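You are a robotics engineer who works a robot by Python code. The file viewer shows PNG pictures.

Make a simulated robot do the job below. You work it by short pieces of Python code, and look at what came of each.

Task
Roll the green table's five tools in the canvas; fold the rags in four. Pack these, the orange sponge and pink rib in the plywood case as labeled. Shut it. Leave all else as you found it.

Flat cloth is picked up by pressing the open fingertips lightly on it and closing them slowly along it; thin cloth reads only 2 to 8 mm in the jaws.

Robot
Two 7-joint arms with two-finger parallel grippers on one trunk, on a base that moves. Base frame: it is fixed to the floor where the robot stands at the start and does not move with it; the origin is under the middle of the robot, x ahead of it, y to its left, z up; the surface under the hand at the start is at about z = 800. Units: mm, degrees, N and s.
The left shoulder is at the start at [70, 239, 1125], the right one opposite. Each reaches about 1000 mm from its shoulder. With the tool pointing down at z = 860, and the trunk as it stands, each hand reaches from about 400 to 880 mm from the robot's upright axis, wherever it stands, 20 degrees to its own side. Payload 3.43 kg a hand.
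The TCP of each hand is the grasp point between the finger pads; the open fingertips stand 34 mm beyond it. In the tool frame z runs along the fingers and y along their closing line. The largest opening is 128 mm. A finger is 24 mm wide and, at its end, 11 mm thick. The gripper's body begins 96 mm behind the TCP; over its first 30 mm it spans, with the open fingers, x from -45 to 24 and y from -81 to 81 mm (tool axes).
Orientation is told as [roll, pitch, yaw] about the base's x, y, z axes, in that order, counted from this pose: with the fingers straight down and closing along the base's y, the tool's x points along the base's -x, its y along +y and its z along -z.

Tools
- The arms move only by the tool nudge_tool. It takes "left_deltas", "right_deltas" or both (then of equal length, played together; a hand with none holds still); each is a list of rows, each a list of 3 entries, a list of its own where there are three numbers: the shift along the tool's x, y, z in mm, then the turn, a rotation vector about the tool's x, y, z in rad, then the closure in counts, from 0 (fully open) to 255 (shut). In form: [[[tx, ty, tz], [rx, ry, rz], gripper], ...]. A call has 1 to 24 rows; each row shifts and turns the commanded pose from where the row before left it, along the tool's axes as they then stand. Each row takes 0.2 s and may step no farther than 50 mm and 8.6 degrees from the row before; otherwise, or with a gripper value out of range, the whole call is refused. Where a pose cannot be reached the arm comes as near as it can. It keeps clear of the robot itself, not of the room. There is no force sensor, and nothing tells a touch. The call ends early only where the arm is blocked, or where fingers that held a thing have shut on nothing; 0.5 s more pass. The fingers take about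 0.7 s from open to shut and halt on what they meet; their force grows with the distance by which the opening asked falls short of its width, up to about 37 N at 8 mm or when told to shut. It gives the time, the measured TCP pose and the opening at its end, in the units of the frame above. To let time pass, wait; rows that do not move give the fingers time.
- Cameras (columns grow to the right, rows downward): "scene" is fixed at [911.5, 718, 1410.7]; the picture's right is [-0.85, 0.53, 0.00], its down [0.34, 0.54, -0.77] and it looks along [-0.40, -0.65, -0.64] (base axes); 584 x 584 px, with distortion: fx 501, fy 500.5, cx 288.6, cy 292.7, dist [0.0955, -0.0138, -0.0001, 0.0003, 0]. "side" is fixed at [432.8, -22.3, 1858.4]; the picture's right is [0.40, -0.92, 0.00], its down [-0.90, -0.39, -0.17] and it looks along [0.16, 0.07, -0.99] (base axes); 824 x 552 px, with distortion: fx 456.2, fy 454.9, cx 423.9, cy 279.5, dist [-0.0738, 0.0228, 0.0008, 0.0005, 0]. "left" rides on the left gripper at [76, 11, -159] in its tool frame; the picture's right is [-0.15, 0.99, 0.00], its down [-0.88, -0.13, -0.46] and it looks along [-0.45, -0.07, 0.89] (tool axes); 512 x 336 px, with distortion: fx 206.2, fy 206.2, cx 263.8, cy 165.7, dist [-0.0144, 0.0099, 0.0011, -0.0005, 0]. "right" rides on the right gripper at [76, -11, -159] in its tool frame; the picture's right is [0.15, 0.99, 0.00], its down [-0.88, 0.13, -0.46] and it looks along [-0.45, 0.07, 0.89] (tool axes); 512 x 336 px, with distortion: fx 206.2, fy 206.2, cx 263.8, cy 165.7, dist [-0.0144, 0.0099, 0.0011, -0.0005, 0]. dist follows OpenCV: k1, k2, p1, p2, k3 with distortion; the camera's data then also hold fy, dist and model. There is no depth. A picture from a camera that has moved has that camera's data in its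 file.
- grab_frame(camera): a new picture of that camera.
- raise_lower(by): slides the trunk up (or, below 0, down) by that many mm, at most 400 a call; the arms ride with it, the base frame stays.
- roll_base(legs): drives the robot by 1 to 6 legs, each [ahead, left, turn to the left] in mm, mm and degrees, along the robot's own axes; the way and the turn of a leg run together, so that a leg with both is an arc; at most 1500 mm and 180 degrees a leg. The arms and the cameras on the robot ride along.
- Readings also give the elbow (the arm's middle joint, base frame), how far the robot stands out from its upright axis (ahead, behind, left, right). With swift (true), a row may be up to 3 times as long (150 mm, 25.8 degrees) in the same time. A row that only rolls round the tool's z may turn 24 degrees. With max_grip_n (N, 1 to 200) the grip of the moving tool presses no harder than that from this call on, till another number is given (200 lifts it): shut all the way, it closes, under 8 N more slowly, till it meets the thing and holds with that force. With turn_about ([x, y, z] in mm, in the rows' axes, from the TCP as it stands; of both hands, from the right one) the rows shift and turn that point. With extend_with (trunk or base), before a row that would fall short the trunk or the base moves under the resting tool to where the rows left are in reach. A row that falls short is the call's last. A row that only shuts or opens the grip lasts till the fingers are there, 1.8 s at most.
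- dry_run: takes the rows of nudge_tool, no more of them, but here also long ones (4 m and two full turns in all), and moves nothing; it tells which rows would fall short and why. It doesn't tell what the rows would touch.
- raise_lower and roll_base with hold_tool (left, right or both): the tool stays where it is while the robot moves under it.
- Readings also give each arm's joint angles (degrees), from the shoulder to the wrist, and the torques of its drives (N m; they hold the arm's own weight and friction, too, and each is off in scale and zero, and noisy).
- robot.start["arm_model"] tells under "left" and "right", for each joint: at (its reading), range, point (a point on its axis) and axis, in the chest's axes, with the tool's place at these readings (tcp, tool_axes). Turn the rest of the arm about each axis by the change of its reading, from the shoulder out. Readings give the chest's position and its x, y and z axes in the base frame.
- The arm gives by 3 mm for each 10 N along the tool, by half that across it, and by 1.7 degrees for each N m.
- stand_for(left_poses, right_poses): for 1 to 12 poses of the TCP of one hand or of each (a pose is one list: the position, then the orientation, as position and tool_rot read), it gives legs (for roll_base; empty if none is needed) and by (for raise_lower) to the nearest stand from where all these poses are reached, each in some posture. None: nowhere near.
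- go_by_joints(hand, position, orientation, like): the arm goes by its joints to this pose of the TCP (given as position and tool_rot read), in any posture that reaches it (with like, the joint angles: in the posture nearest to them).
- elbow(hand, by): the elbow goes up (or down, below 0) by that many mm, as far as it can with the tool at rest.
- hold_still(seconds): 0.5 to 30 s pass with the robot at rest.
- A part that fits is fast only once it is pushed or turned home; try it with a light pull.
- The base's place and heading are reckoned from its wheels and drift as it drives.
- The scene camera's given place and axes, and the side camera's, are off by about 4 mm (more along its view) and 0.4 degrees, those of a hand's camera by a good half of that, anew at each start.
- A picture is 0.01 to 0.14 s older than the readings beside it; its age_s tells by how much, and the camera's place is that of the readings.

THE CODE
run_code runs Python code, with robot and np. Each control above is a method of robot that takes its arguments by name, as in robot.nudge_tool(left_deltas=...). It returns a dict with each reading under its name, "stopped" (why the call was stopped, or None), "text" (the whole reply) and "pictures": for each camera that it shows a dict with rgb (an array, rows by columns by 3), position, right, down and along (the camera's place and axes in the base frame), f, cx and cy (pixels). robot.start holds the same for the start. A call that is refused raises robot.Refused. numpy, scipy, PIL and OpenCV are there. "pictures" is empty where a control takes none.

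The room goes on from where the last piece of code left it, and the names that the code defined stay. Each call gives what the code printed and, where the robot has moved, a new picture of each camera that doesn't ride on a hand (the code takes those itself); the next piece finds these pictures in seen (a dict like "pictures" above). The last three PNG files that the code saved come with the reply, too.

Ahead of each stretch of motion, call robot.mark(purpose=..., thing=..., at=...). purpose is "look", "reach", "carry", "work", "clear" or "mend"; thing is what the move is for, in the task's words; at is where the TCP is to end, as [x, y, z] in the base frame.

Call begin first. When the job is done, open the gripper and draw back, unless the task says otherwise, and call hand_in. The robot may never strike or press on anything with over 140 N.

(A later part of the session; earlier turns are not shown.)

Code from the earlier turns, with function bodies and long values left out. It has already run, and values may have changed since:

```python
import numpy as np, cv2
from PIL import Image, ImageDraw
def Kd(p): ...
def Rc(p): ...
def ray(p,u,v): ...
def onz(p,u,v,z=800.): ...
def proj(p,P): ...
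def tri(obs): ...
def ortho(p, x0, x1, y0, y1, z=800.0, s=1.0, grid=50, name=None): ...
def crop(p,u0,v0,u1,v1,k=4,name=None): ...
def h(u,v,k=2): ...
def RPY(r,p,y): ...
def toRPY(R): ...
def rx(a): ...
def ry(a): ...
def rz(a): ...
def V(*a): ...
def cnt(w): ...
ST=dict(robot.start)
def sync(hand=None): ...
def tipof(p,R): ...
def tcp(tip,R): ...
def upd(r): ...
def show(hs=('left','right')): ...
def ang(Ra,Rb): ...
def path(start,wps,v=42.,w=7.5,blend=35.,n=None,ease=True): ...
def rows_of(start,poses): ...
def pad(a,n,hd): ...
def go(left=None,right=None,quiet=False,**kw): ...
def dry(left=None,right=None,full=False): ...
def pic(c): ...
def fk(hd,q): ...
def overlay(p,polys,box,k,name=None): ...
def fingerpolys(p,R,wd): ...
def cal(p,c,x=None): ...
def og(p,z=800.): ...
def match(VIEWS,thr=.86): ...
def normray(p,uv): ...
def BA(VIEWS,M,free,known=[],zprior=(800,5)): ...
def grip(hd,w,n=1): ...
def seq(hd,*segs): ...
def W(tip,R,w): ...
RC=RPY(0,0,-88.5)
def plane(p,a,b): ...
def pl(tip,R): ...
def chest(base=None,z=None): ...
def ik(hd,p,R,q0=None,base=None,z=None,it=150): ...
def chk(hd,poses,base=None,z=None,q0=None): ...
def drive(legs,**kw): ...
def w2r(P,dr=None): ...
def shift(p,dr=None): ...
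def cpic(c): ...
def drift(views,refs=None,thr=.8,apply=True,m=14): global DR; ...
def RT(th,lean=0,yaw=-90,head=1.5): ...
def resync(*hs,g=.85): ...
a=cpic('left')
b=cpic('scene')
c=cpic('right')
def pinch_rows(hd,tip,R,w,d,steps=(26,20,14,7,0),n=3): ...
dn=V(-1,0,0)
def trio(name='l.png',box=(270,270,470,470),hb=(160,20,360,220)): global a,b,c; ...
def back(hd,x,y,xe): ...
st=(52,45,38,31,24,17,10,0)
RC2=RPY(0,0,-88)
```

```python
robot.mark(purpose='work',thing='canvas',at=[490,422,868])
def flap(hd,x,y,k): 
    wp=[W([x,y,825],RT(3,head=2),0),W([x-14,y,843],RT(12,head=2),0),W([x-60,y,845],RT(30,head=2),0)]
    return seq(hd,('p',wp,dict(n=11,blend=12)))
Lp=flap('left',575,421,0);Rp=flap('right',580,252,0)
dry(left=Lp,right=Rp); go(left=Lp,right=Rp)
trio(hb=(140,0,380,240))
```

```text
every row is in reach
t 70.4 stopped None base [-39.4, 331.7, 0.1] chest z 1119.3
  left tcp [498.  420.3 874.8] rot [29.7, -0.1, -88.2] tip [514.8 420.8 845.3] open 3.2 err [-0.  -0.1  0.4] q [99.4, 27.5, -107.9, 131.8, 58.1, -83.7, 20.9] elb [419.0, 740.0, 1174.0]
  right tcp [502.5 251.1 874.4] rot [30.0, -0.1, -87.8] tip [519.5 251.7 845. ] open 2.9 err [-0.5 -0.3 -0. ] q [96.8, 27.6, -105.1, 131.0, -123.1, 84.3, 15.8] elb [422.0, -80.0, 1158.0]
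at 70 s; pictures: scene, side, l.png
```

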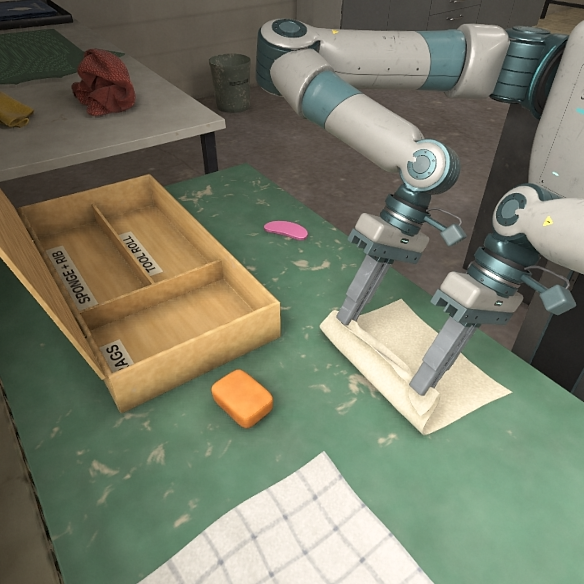

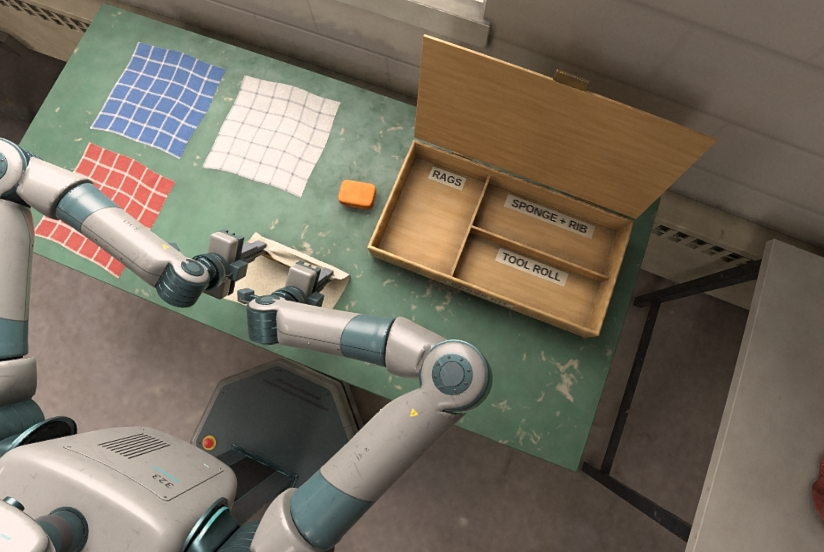

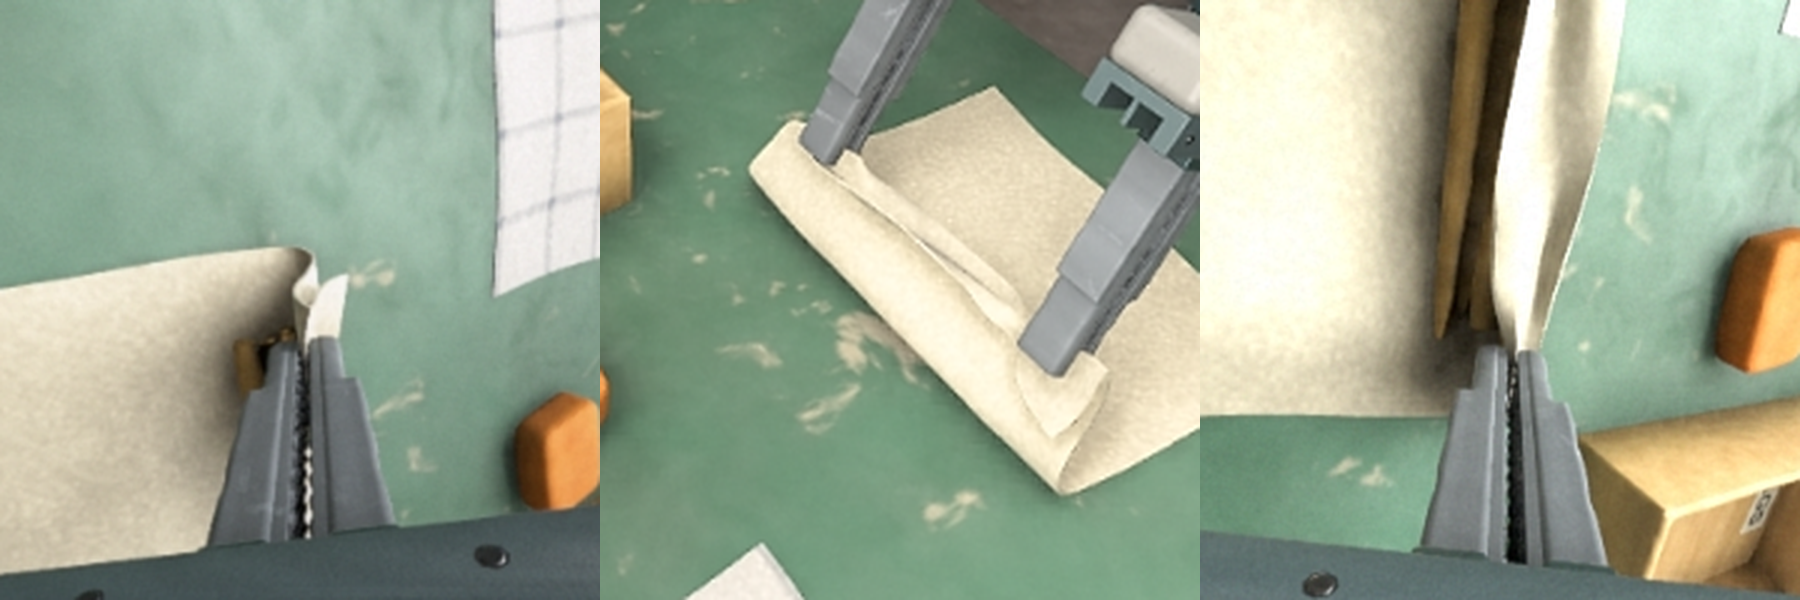

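```python
ortho(c,420,600,190,400,z=808,s=4,grid=10,name='o.png');ortho(a,420,600,330,500,z=808,s=4,grid=10,name='o2.png')
d=cpic('side')
im=Image.new('RGB',(1600,800)); im.paste(crop(b,305,290,465,450,5),(0,0)); im.paste(crop(d,210,210,370,370,5),(800,0)); im.save('s.png')
print(onz(b,425,434,803).round(0),onz(b,511,392,801).round(0),onz(b,401,299,801).round(0))
```

```text
[535. 461. 803.] [372. 472. 801.] [366. 223. 801.]
at 70 s; pictures: o.png, o2.png, s.png
```

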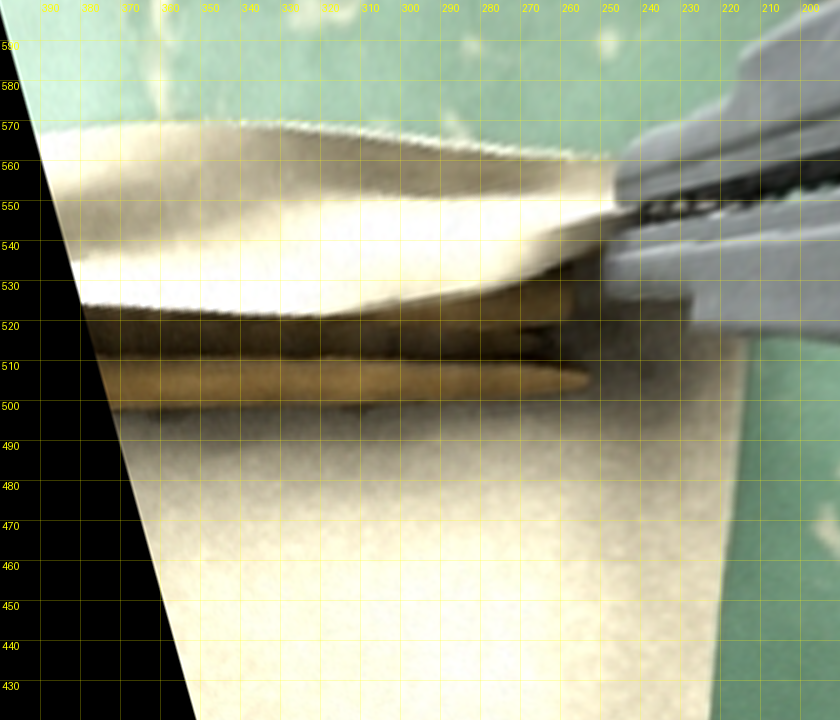

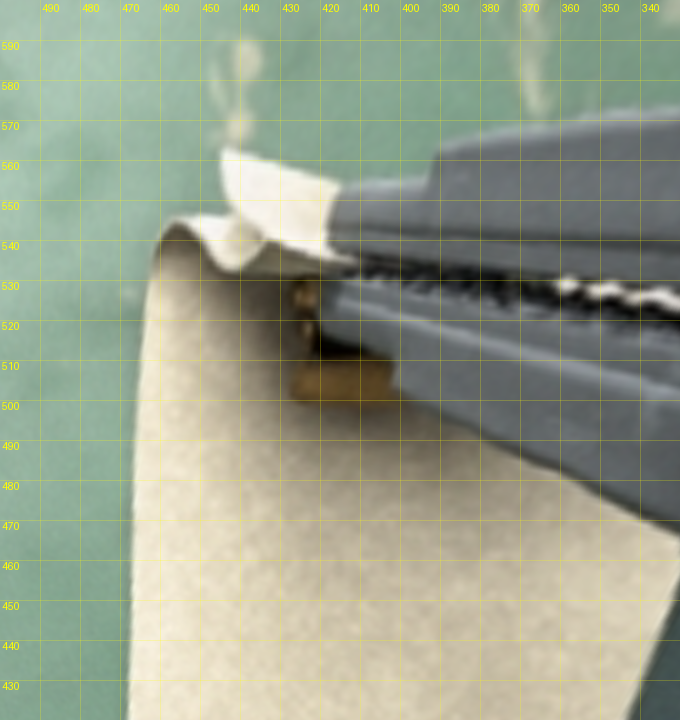

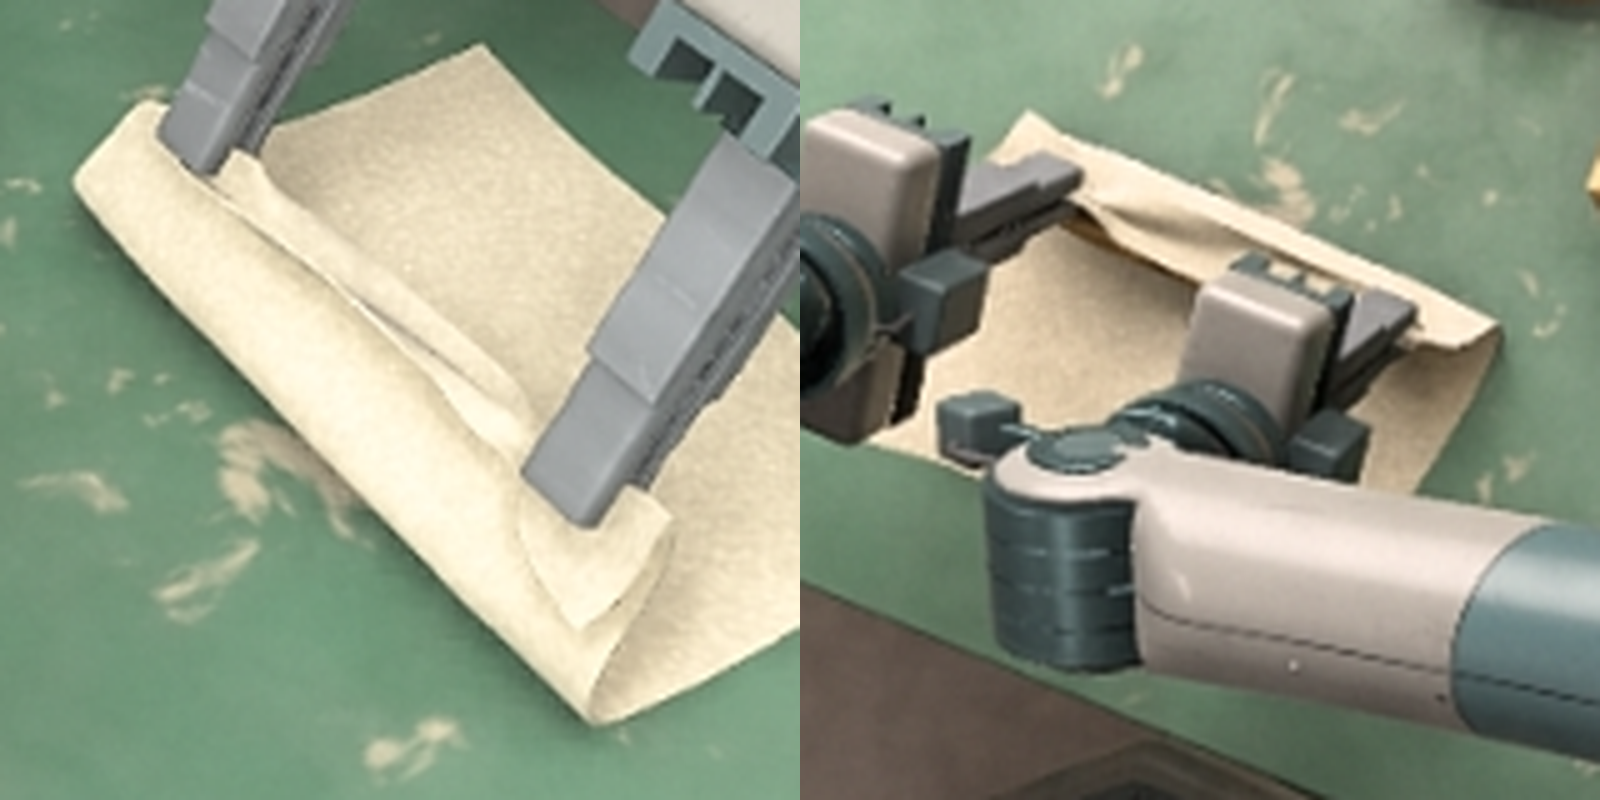

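```python
resync()
R40=RT(40,head=2)
Lp=seq('left',('p',[W([499,420.5,833],R40,0)],dict(n=4)))
Rp=seq('right',('p',[W([503,252,833],R40,0)],dict(n=4)),('g',0,1),('g',16,1),('p',[W([478,252,858],RT(32,head=2),20)],dict(n=4)))
dry(left=Lp,right=Rp); go(left=Lp,right=Rp)
trio(hb=(140,0,380,240),box=(305,290,465,450))
d=cpic('side'); crop(d,210,210,370,370,5,'s.png');
```

```text
every row is in reach
t 73.3 stopped None base [-39.4, 331.7, 0.1] chest z 1119.6
  left tcp [476.8 419.4 859.1] rot [40.1, 0.0, -87.8] tip [498.7 420.2 833.1] open 3.2 err [-0.4 -0.3  0.1] q [96.0, 23.7, -113.0, 139.1, 42.9, -93.5, 32.7] elb [432.0, 714.0, 1150.0]
  right tcp [460.4 251.7 887.1] rot [32.0, -0.2, -88.1] tip [478.4 252.2 858.3] open 19.8 err [0.4 0.3 0.3] q [97.3, 25.8, -104.3, 138.7, -123.9, 90.4, 23.8] elb [427.0, -68.0, 1163.0]
at 73 s; pictures: scene, side, l.png, s.png
```

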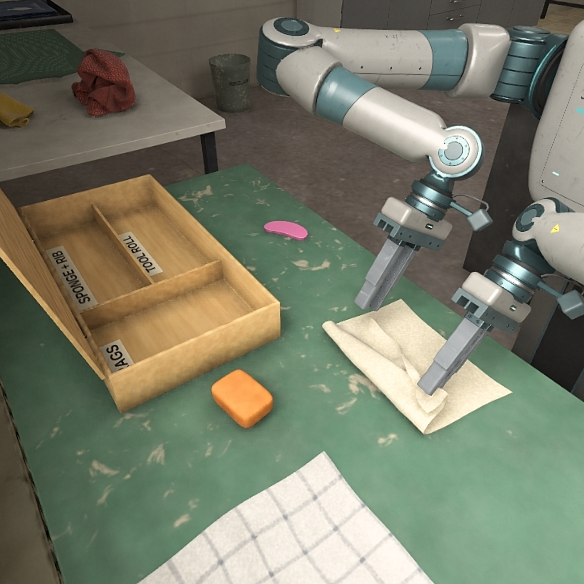

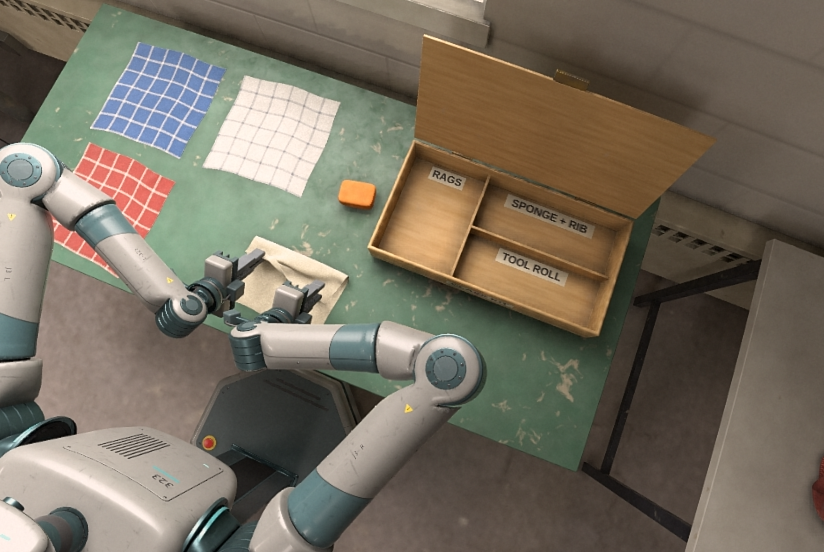

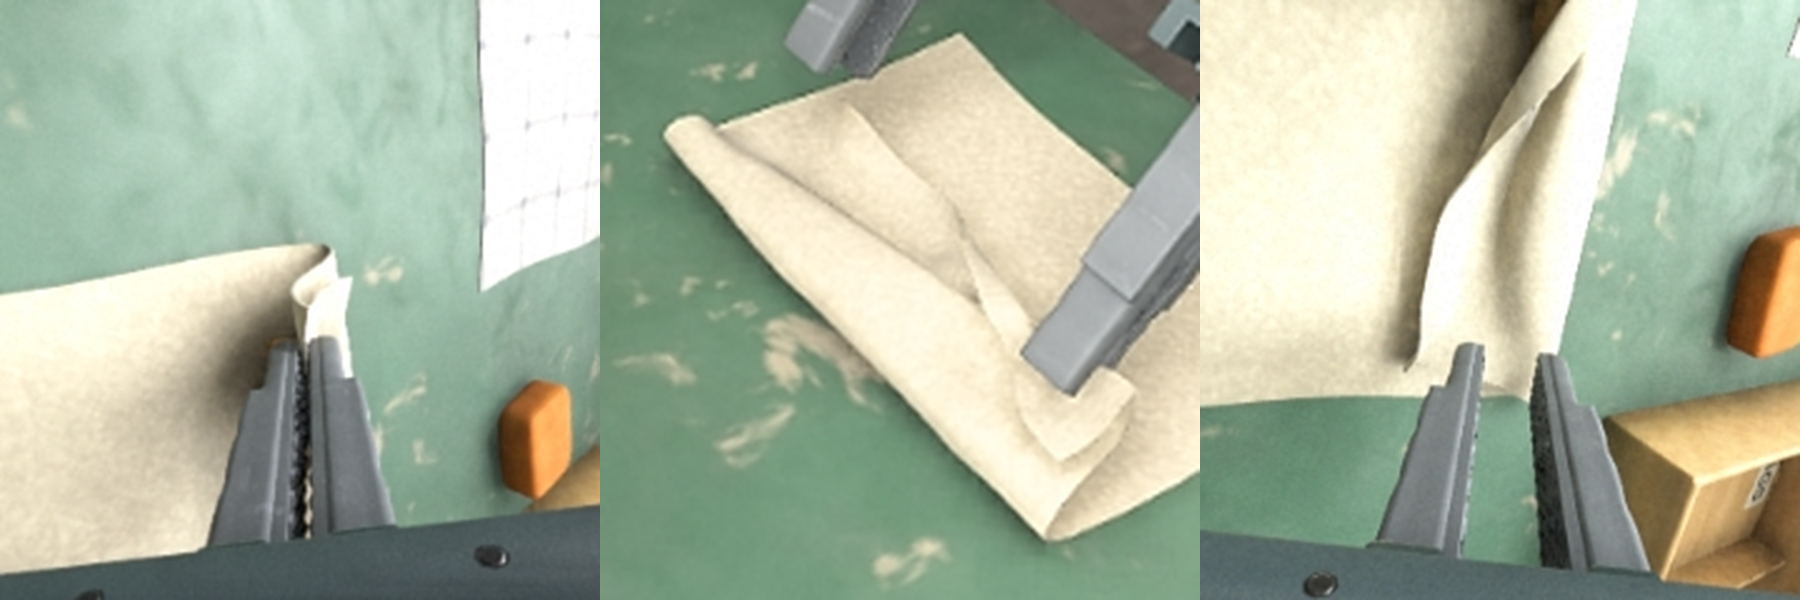

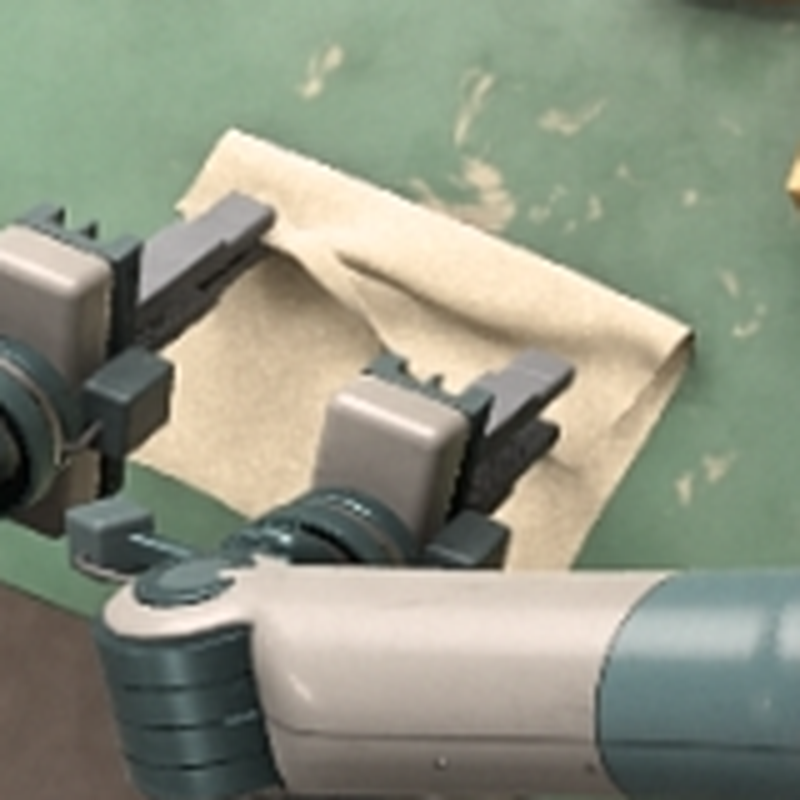

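```python
robot.mark(purpose='reach',thing='canvas',at=[515,390,900])
Lp=seq('left',('g',16,1),('p',[W([478,420,858],RT(34,head=2),22),W([512,402,868],RT(0,-12,head=2),66)],dict(n=10)))
Rp=pad([],1,'right')+seq('right',('p',[W([516,272,868],RT(0,16,head=2),66)],dict(n=10)))
dry(left=Lp,right=Rp); go(left=Lp,right=Rp)
trio(hb=(140,0,380,240),box=(305,290,465,450))
d=cpic('side'); 
ortho(d,340,600,190,500,z=808,s=3,grid=20,name='o.png');ortho(a,420,600,300,500,z=808,s=4,grid=10,name='o2.png');
```

```text
every row is in reach
t 76.5 stopped None base [-39.4, 331.7, 0.1] chest z 1117.4
  left tcp [511.5 408.8 900.9] rot [0.0, -11.7, -88.0] tip [511.7 401.9 867.6] open 64.3 err [-0.3 -0.3 -0.4] q [98.2, 33.2, -98.2, 111.8, 96.9, -72.4, -10.6] elb [401.0, 777.0, 1167.0]
  right tcp [516.7 262.7 900.8] rot [0.0, 15.9, -88.0] tip [516.4 272.  868.1] open 66.8 err [0.4 0.1 0.1] q [94.5, 33.8, -94.1, 110.3, -82.8, 71.9, -16.4] elb [403.0, -121.0, 1145.0]
at 77 s; pictures: scene, side, l.png, o.png, o2.png
```

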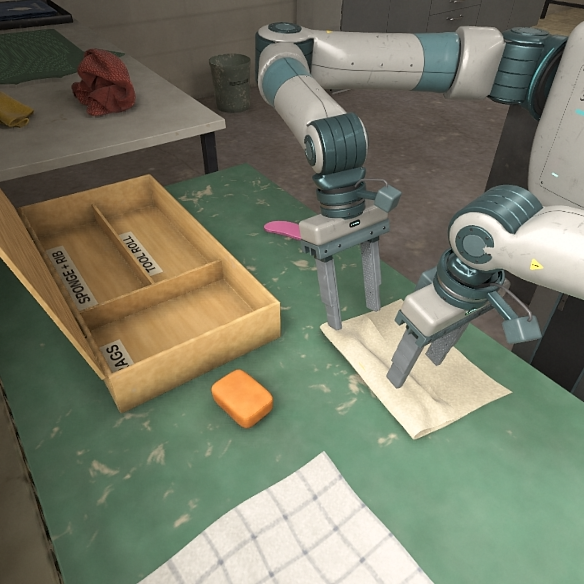

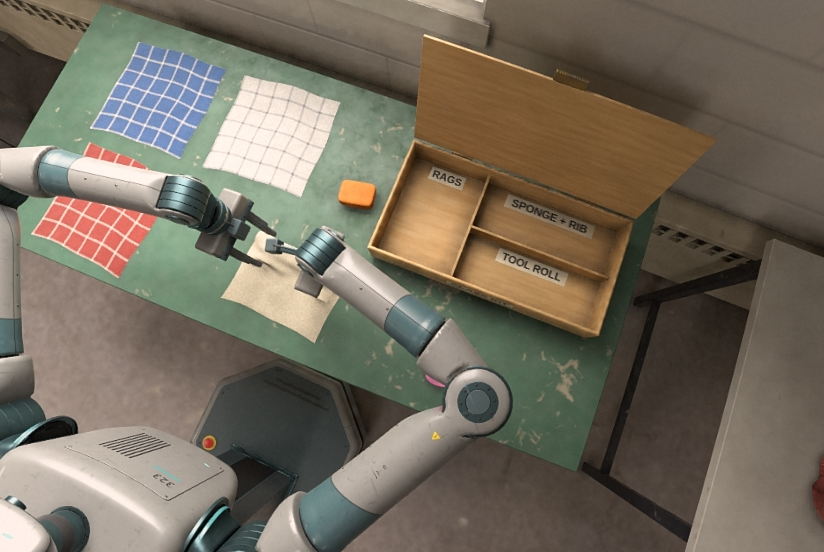

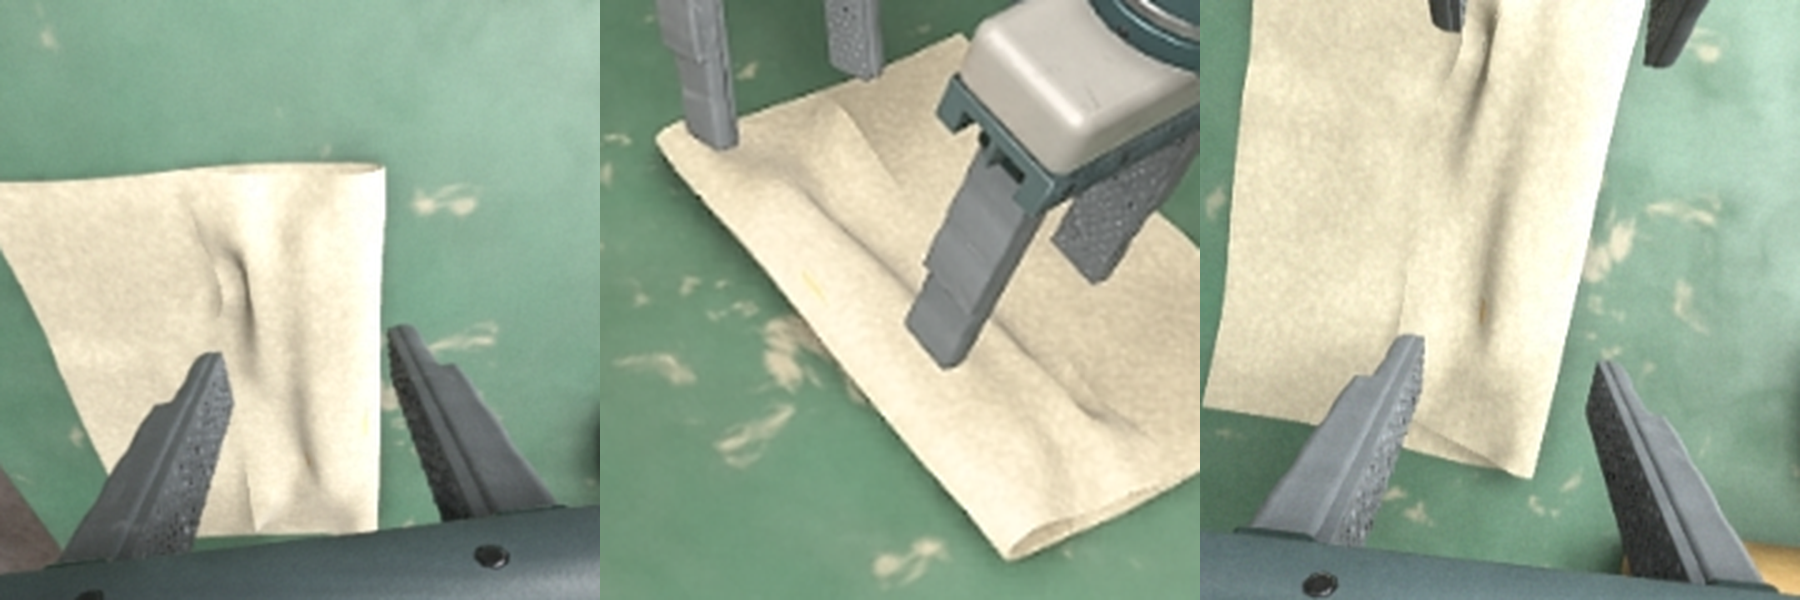

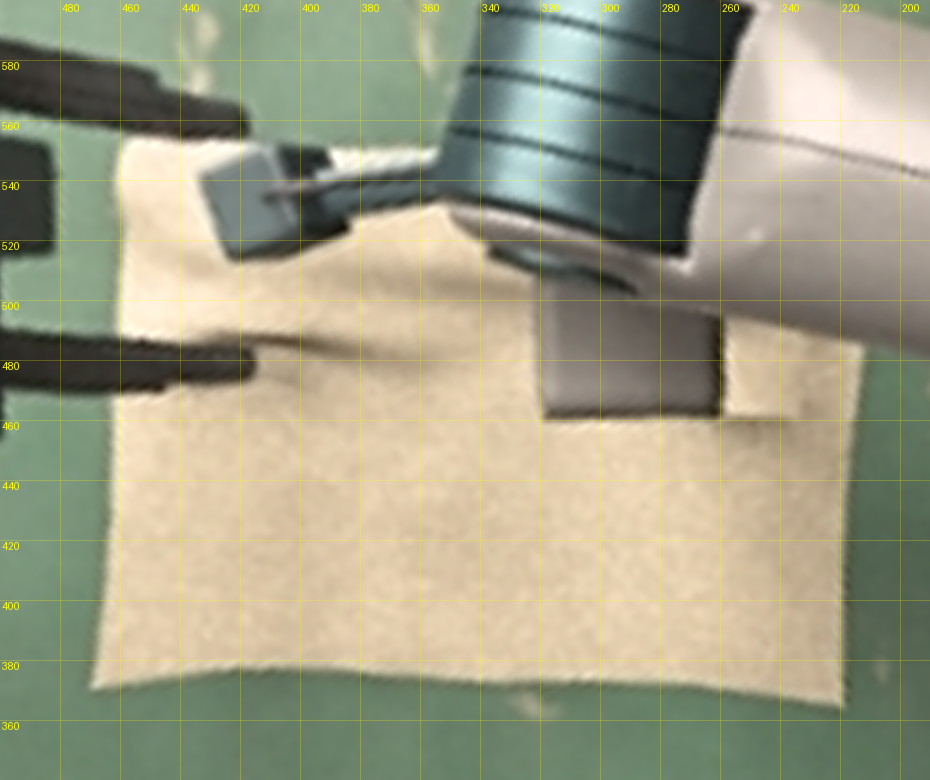

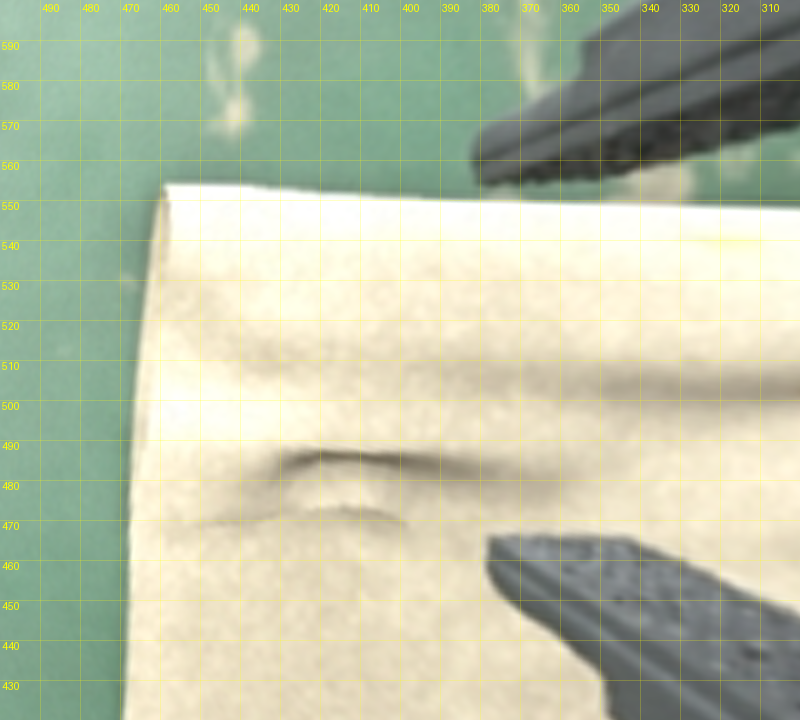

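```python
resync()
HD=0.5
LL,LR=-10,15
def gather(hd,x,y,z,R):
    o=seq(hd,('p',[W([x,y,835],R,66),W([x,y,z],R,66)],dict(n=5,blend=10)),('g',66,1))
    for w in(60,54,48,42,36,30,22): o.append(W([x+min(66-w,36)*.22,y,z],R,w))
    return o+[(o[-1][0],R,0)]
Lp=gather('left',522,381,805.2,RT(0,LL,head=HD)); Rp=gather('right',521,294,806.2,RT(0,LR,head=HD))
dry(left=Lp,right=Rp)
robot.mark(purpose='reach',thing='canvas',at=[530,387,839])
go(left=Lp,right=Rp,max_grip_n=15)
trio(hb=(140,0,380,240),box=(305,290,465,450))
```

```text
every row is in reach
t 80.2 stopped None base [-39.4, 331.7, 0.1] chest z 1125.2
  left tcp [529.8 387.  838.6] rot [-0.1, -10.1, -89.8] tip [529.8 381.  805.1] open 27.4 err [-0.1  0.1 -0.1] q [92.1, 28.3, -101.0, 105.9, 91.2, -70.0, -13.0] elb [421.0, 744.0, 1133.0]
  right tcp [529. 285. 839.] rot [-0.1, 15.0, -89.6] tip [528.9 293.8 806.2] open 25.4 err [ 0.  -0.2 -0. ] q [88.7, 29.8, -97.0, 106.3, -89.7, 68.3, -14.4] elb [417.0, -94.0, 1113.0]
at 80 s; pictures: scene, side, l.png
```

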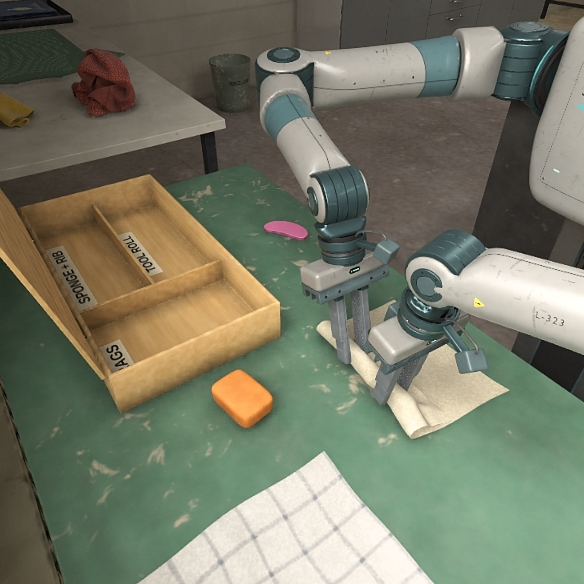

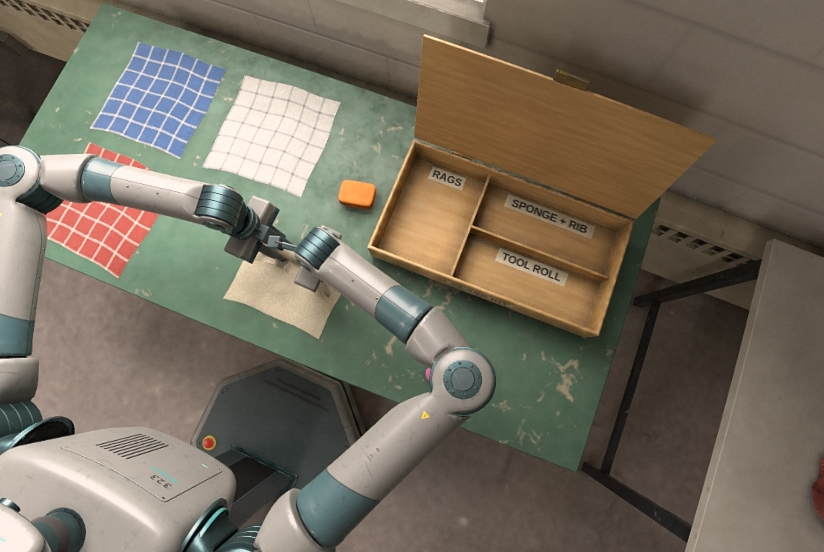

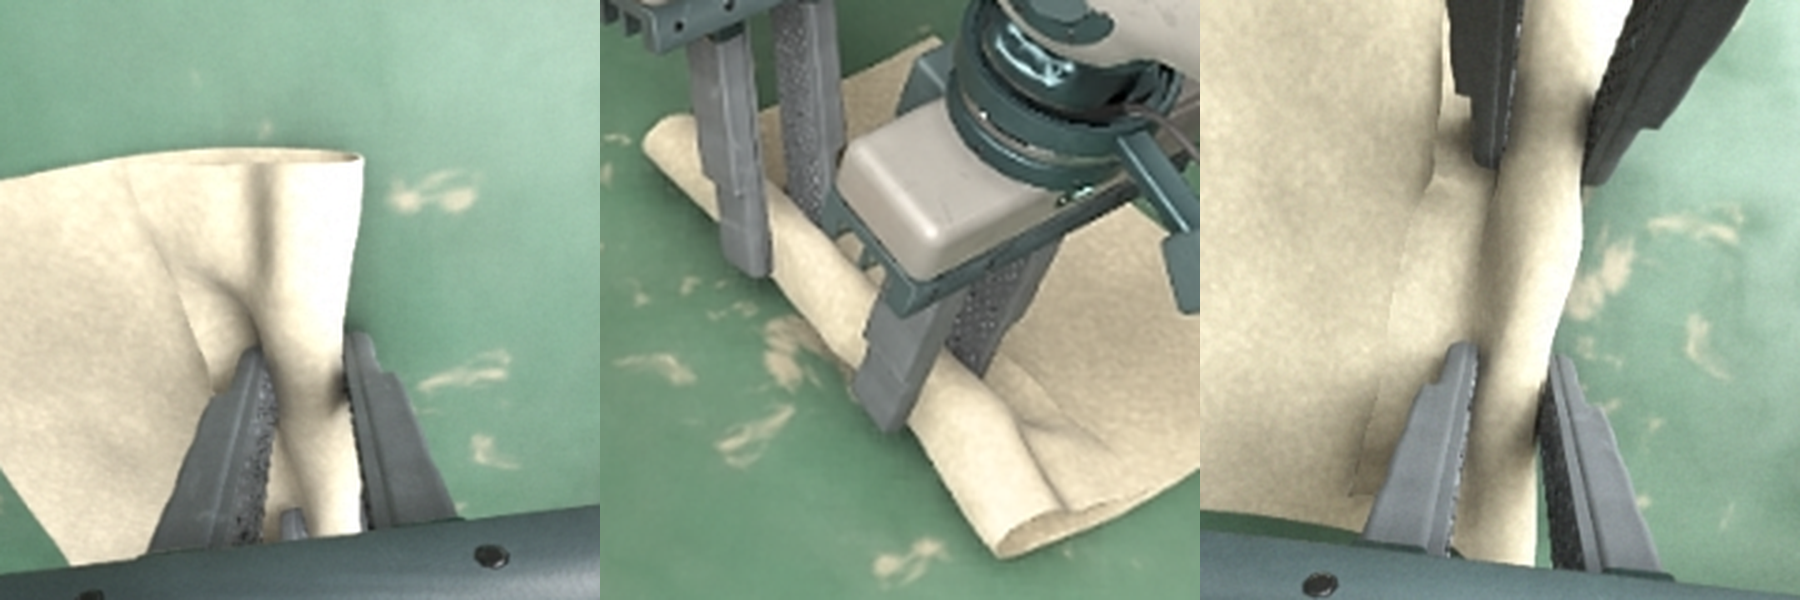

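```python
resync()
YH={'left':381.,'right':294.}; LEAN={'left':LL,'right':LR}
def RP(hd,xc,zc,th,w,dep=12.,y=None,lean=None):
    """hand pose with the bundle's axis at (xc,zc) 'dep' mm behind the fingertips"""
    y=YH[hd] if y is None else y
    R=RT(th,LEAN[hd] if lean is None else lean,head=HD)
    tip=V(xc-(y-337)*np.sin(np.radians(HD)),y,zc)+rz(HD)@V(np.sin(np.radians(th)),0,-np.cos(np.radians(th)))*dep
    return W(tip,R,w)
def arc(hd,a,b,n,**kw):
    """a,b=(xc,zc,theta,width,dep)"""
    wt=np.ones(n); wt[0]=.5; wt[-1]=.4; u=np.cumsum(wt)/wt.sum()
    return [RP(hd,*(np.array(a,float)+(np.array(b,float)-np.array(a,float))*t),**kw) for t in u]
robot.mark(purpose='work',thing='canvas',at=[520,387,857])
A=(529.5,817.6,0,0,12);B=(535,842,44,0,12)
Lp=arc('left',A,B,9);Rp=arc('right',A,B,9)
dry(left=Lp,right=Rp); go(left=Lp,right=Rp)
trio(hb=(140,0,380,240),box=(305,290,465,450))
```

```text
every row is in reach
t 82.7 stopped None base [-39.4, 331.7, 0.1] chest z 1121.6
  left tcp [519.8 387.2 857.9] rot [44.5, -7.0, -96.5] tip [543.1 381.6 833.8] open 27.2 err [0.2 0.4 0.4] q [91.0, 28.3, -109.8, 134.3, 31.4, -82.7, 22.8] elb [421.0, 744.9, 1118.0]
  right tcp [520.7 285.1 857.1] rot [45.0, 10.6, -78.7] tip [543.4 294.1 833.5] open 24.8 err [-0.3  0.   0.1] q [85.6, 31.5, -104.2, 134.0, -151.2, 78.4, 16.2] elb [410.0, -106.0, 1084.0]
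at 83 s; pictures: scene, side, l.png
```

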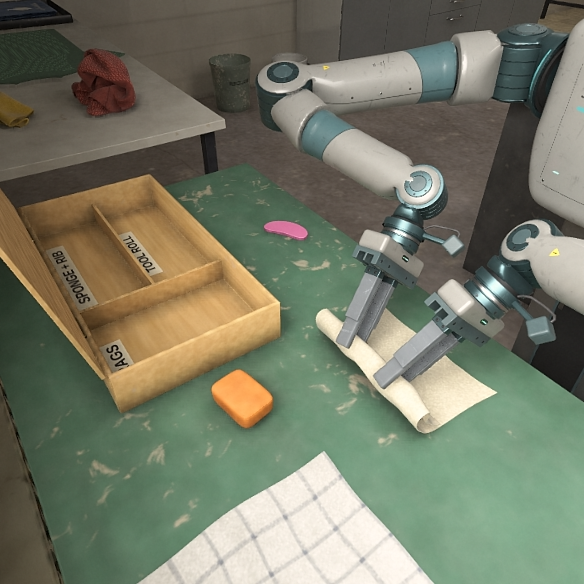

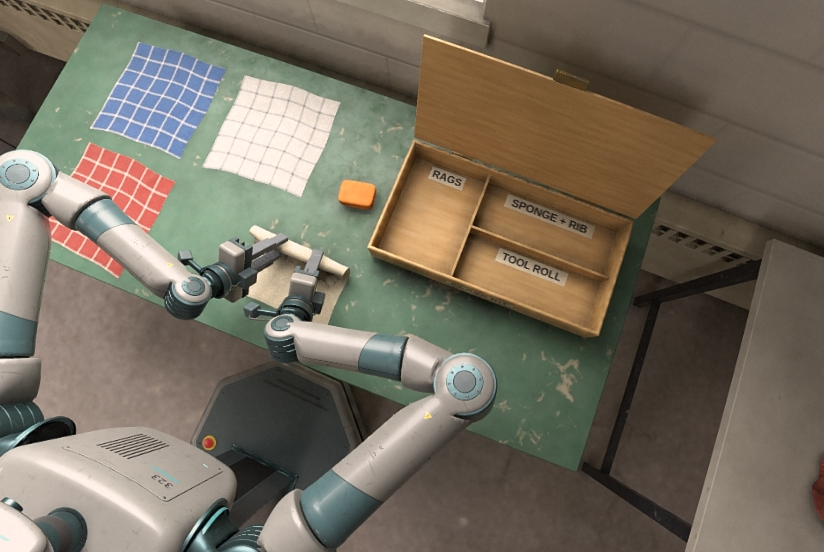

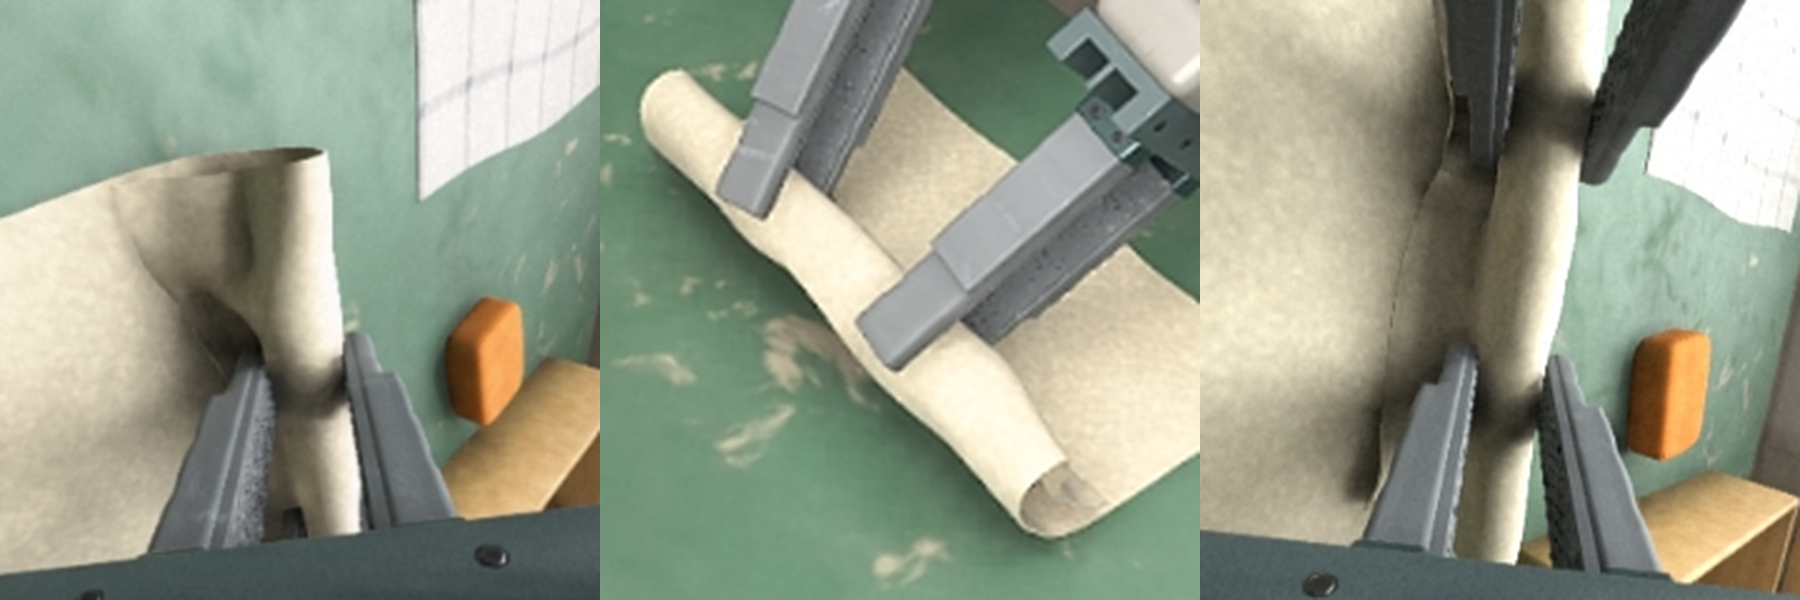

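```python
resync()
robot.mark(purpose='work',thing='canvas',at=[551,285,856])
Rp=[RP('right',535,842,44,40),RP('right',535,842,44,50)]+arc('right',(535,842,44,52,12),(535,842,-46,52,15),13)
Rp+=[RP('right',535,842,-46,w,15) for w in(52,44,36,28,20,0)]
dry(right=Rp); go(right=Rp)
trio(hb=(140,0,380,240),box=(305,290,465,450))
```

```text
every row is in reach
STOPPED clock: 89.3
left_position: [519.3, 387.0, 857.3]
left_tool_rot: [44.4, -7.0, -96.4]
left_opening: 12.4
left_joint angles: [90.5, 28.1, -110.0, 134.2, 30.9, -83.0, 23.1]
left_joint torques: [20.72, 0.37, 12.42, 1.73, -1.08, 0.05, 0.23]
left_elbow: [421.0, 744.0, 1117.0]
right_position: [548.8, 285.0, 854.8]
right_tool_rot: [-47.0, 10.5, -100.8]
right_opening: 21.1
right_joint angles: [82.4, 14.7, -93.4, 58.7, -50.3, 102.1, -37.7]
right_joint torques: [41.4, -3.25, 7.75, -0.57, 1.17, -0.01, 0.12]
right_elbow: [448.0, 13.0, 1068.0]
right joints allow a turn about the tool's z of: [230.0, -140.0]
trunk travel left (down, up): [-606.0, 334.0]
robot x, y, heading: [-39.4, 331.7, 0.1]
stands out: [820.0, 300.0, 490.0, 390.0]
chest position: [-35.5, 329.8, 1125.1]
chest axes: [[1.0, 0.0012, -0.0047], [-0.0012, 1.0, -0.0002], [0.0047, 0.0003, 1.0]]
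stopped in row 20 (right hand): the held thing left the tool; the commanded pose is now the measured one
t 89.3 stopped stopped in row 20 (right hand): the held thing left the tool; the commanded pose is now the measured one base [-39.4, 331.7, 0.1] chest z 1125.1
  left tcp [519.3 387.  857.3] rot [44.4, -7.0, -96.4] tip [542.6 381.4 833.2] open 12.4 err [-0.5 -0.1 -0.5] q [90.5, 28.1, -110.0, 134.2, 30.9, -83.0, 23.1] elb [421.0, 744.0, 1117.0]
  right tcp [548.8 285.  854.8] rot [-47.0, 10.5, -100.8] tip [525.2 293.8 832. ] open 21.1 err [ 0.5 -0.3  0.4] q [82.4, 14.7, -93.4, 58.7, -50.3, 102.1, -37.7] elb [448.0, 13.0, 1068.0]
Traceback (most recent call last):
  File "code34", line 6, in <module>
    dry(right=Rp); go(right=Rp)
                   ~~^^^^^^^^^^
  File "code4", line 65, in go
    raise RuntimeError('stopped')
RuntimeError: stopped
at 90 s; pictures: scene, side
```

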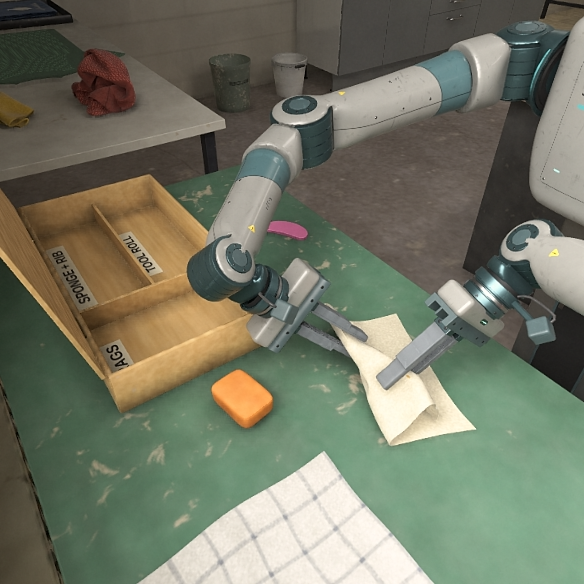

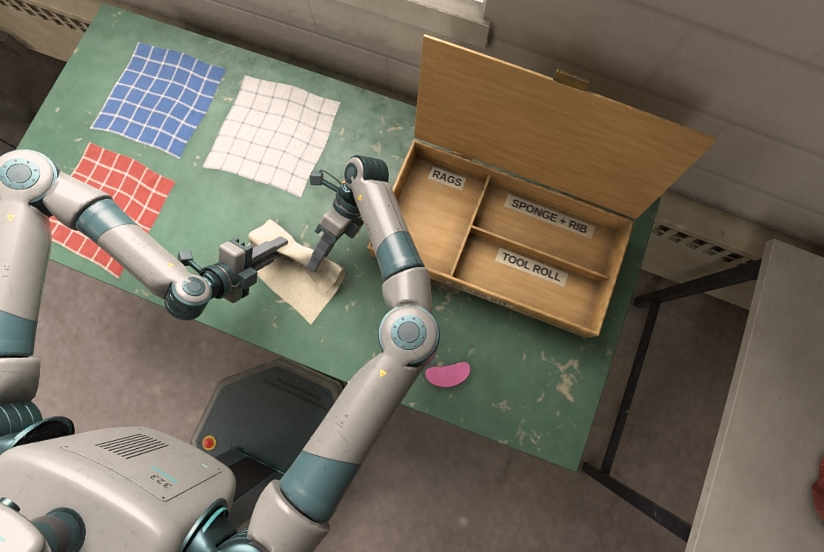

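```python
a=cpic('left'); b=cpic('scene'); c=cpic('right'); d=cpic('side')
crop(a,100,0,400,260,4,'l.png');crop(c,100,0,400,260,4,'r.png')
im=Image.new('RGB',(1800,900)); im.paste(crop(b,305,285,485,465,5),(0,0)); im.paste(crop(d,220,190,370,340,6),(900,0)); im.save('s.png')
```

```text
at 90 s; pictures: l.png, r.png, s.png
```

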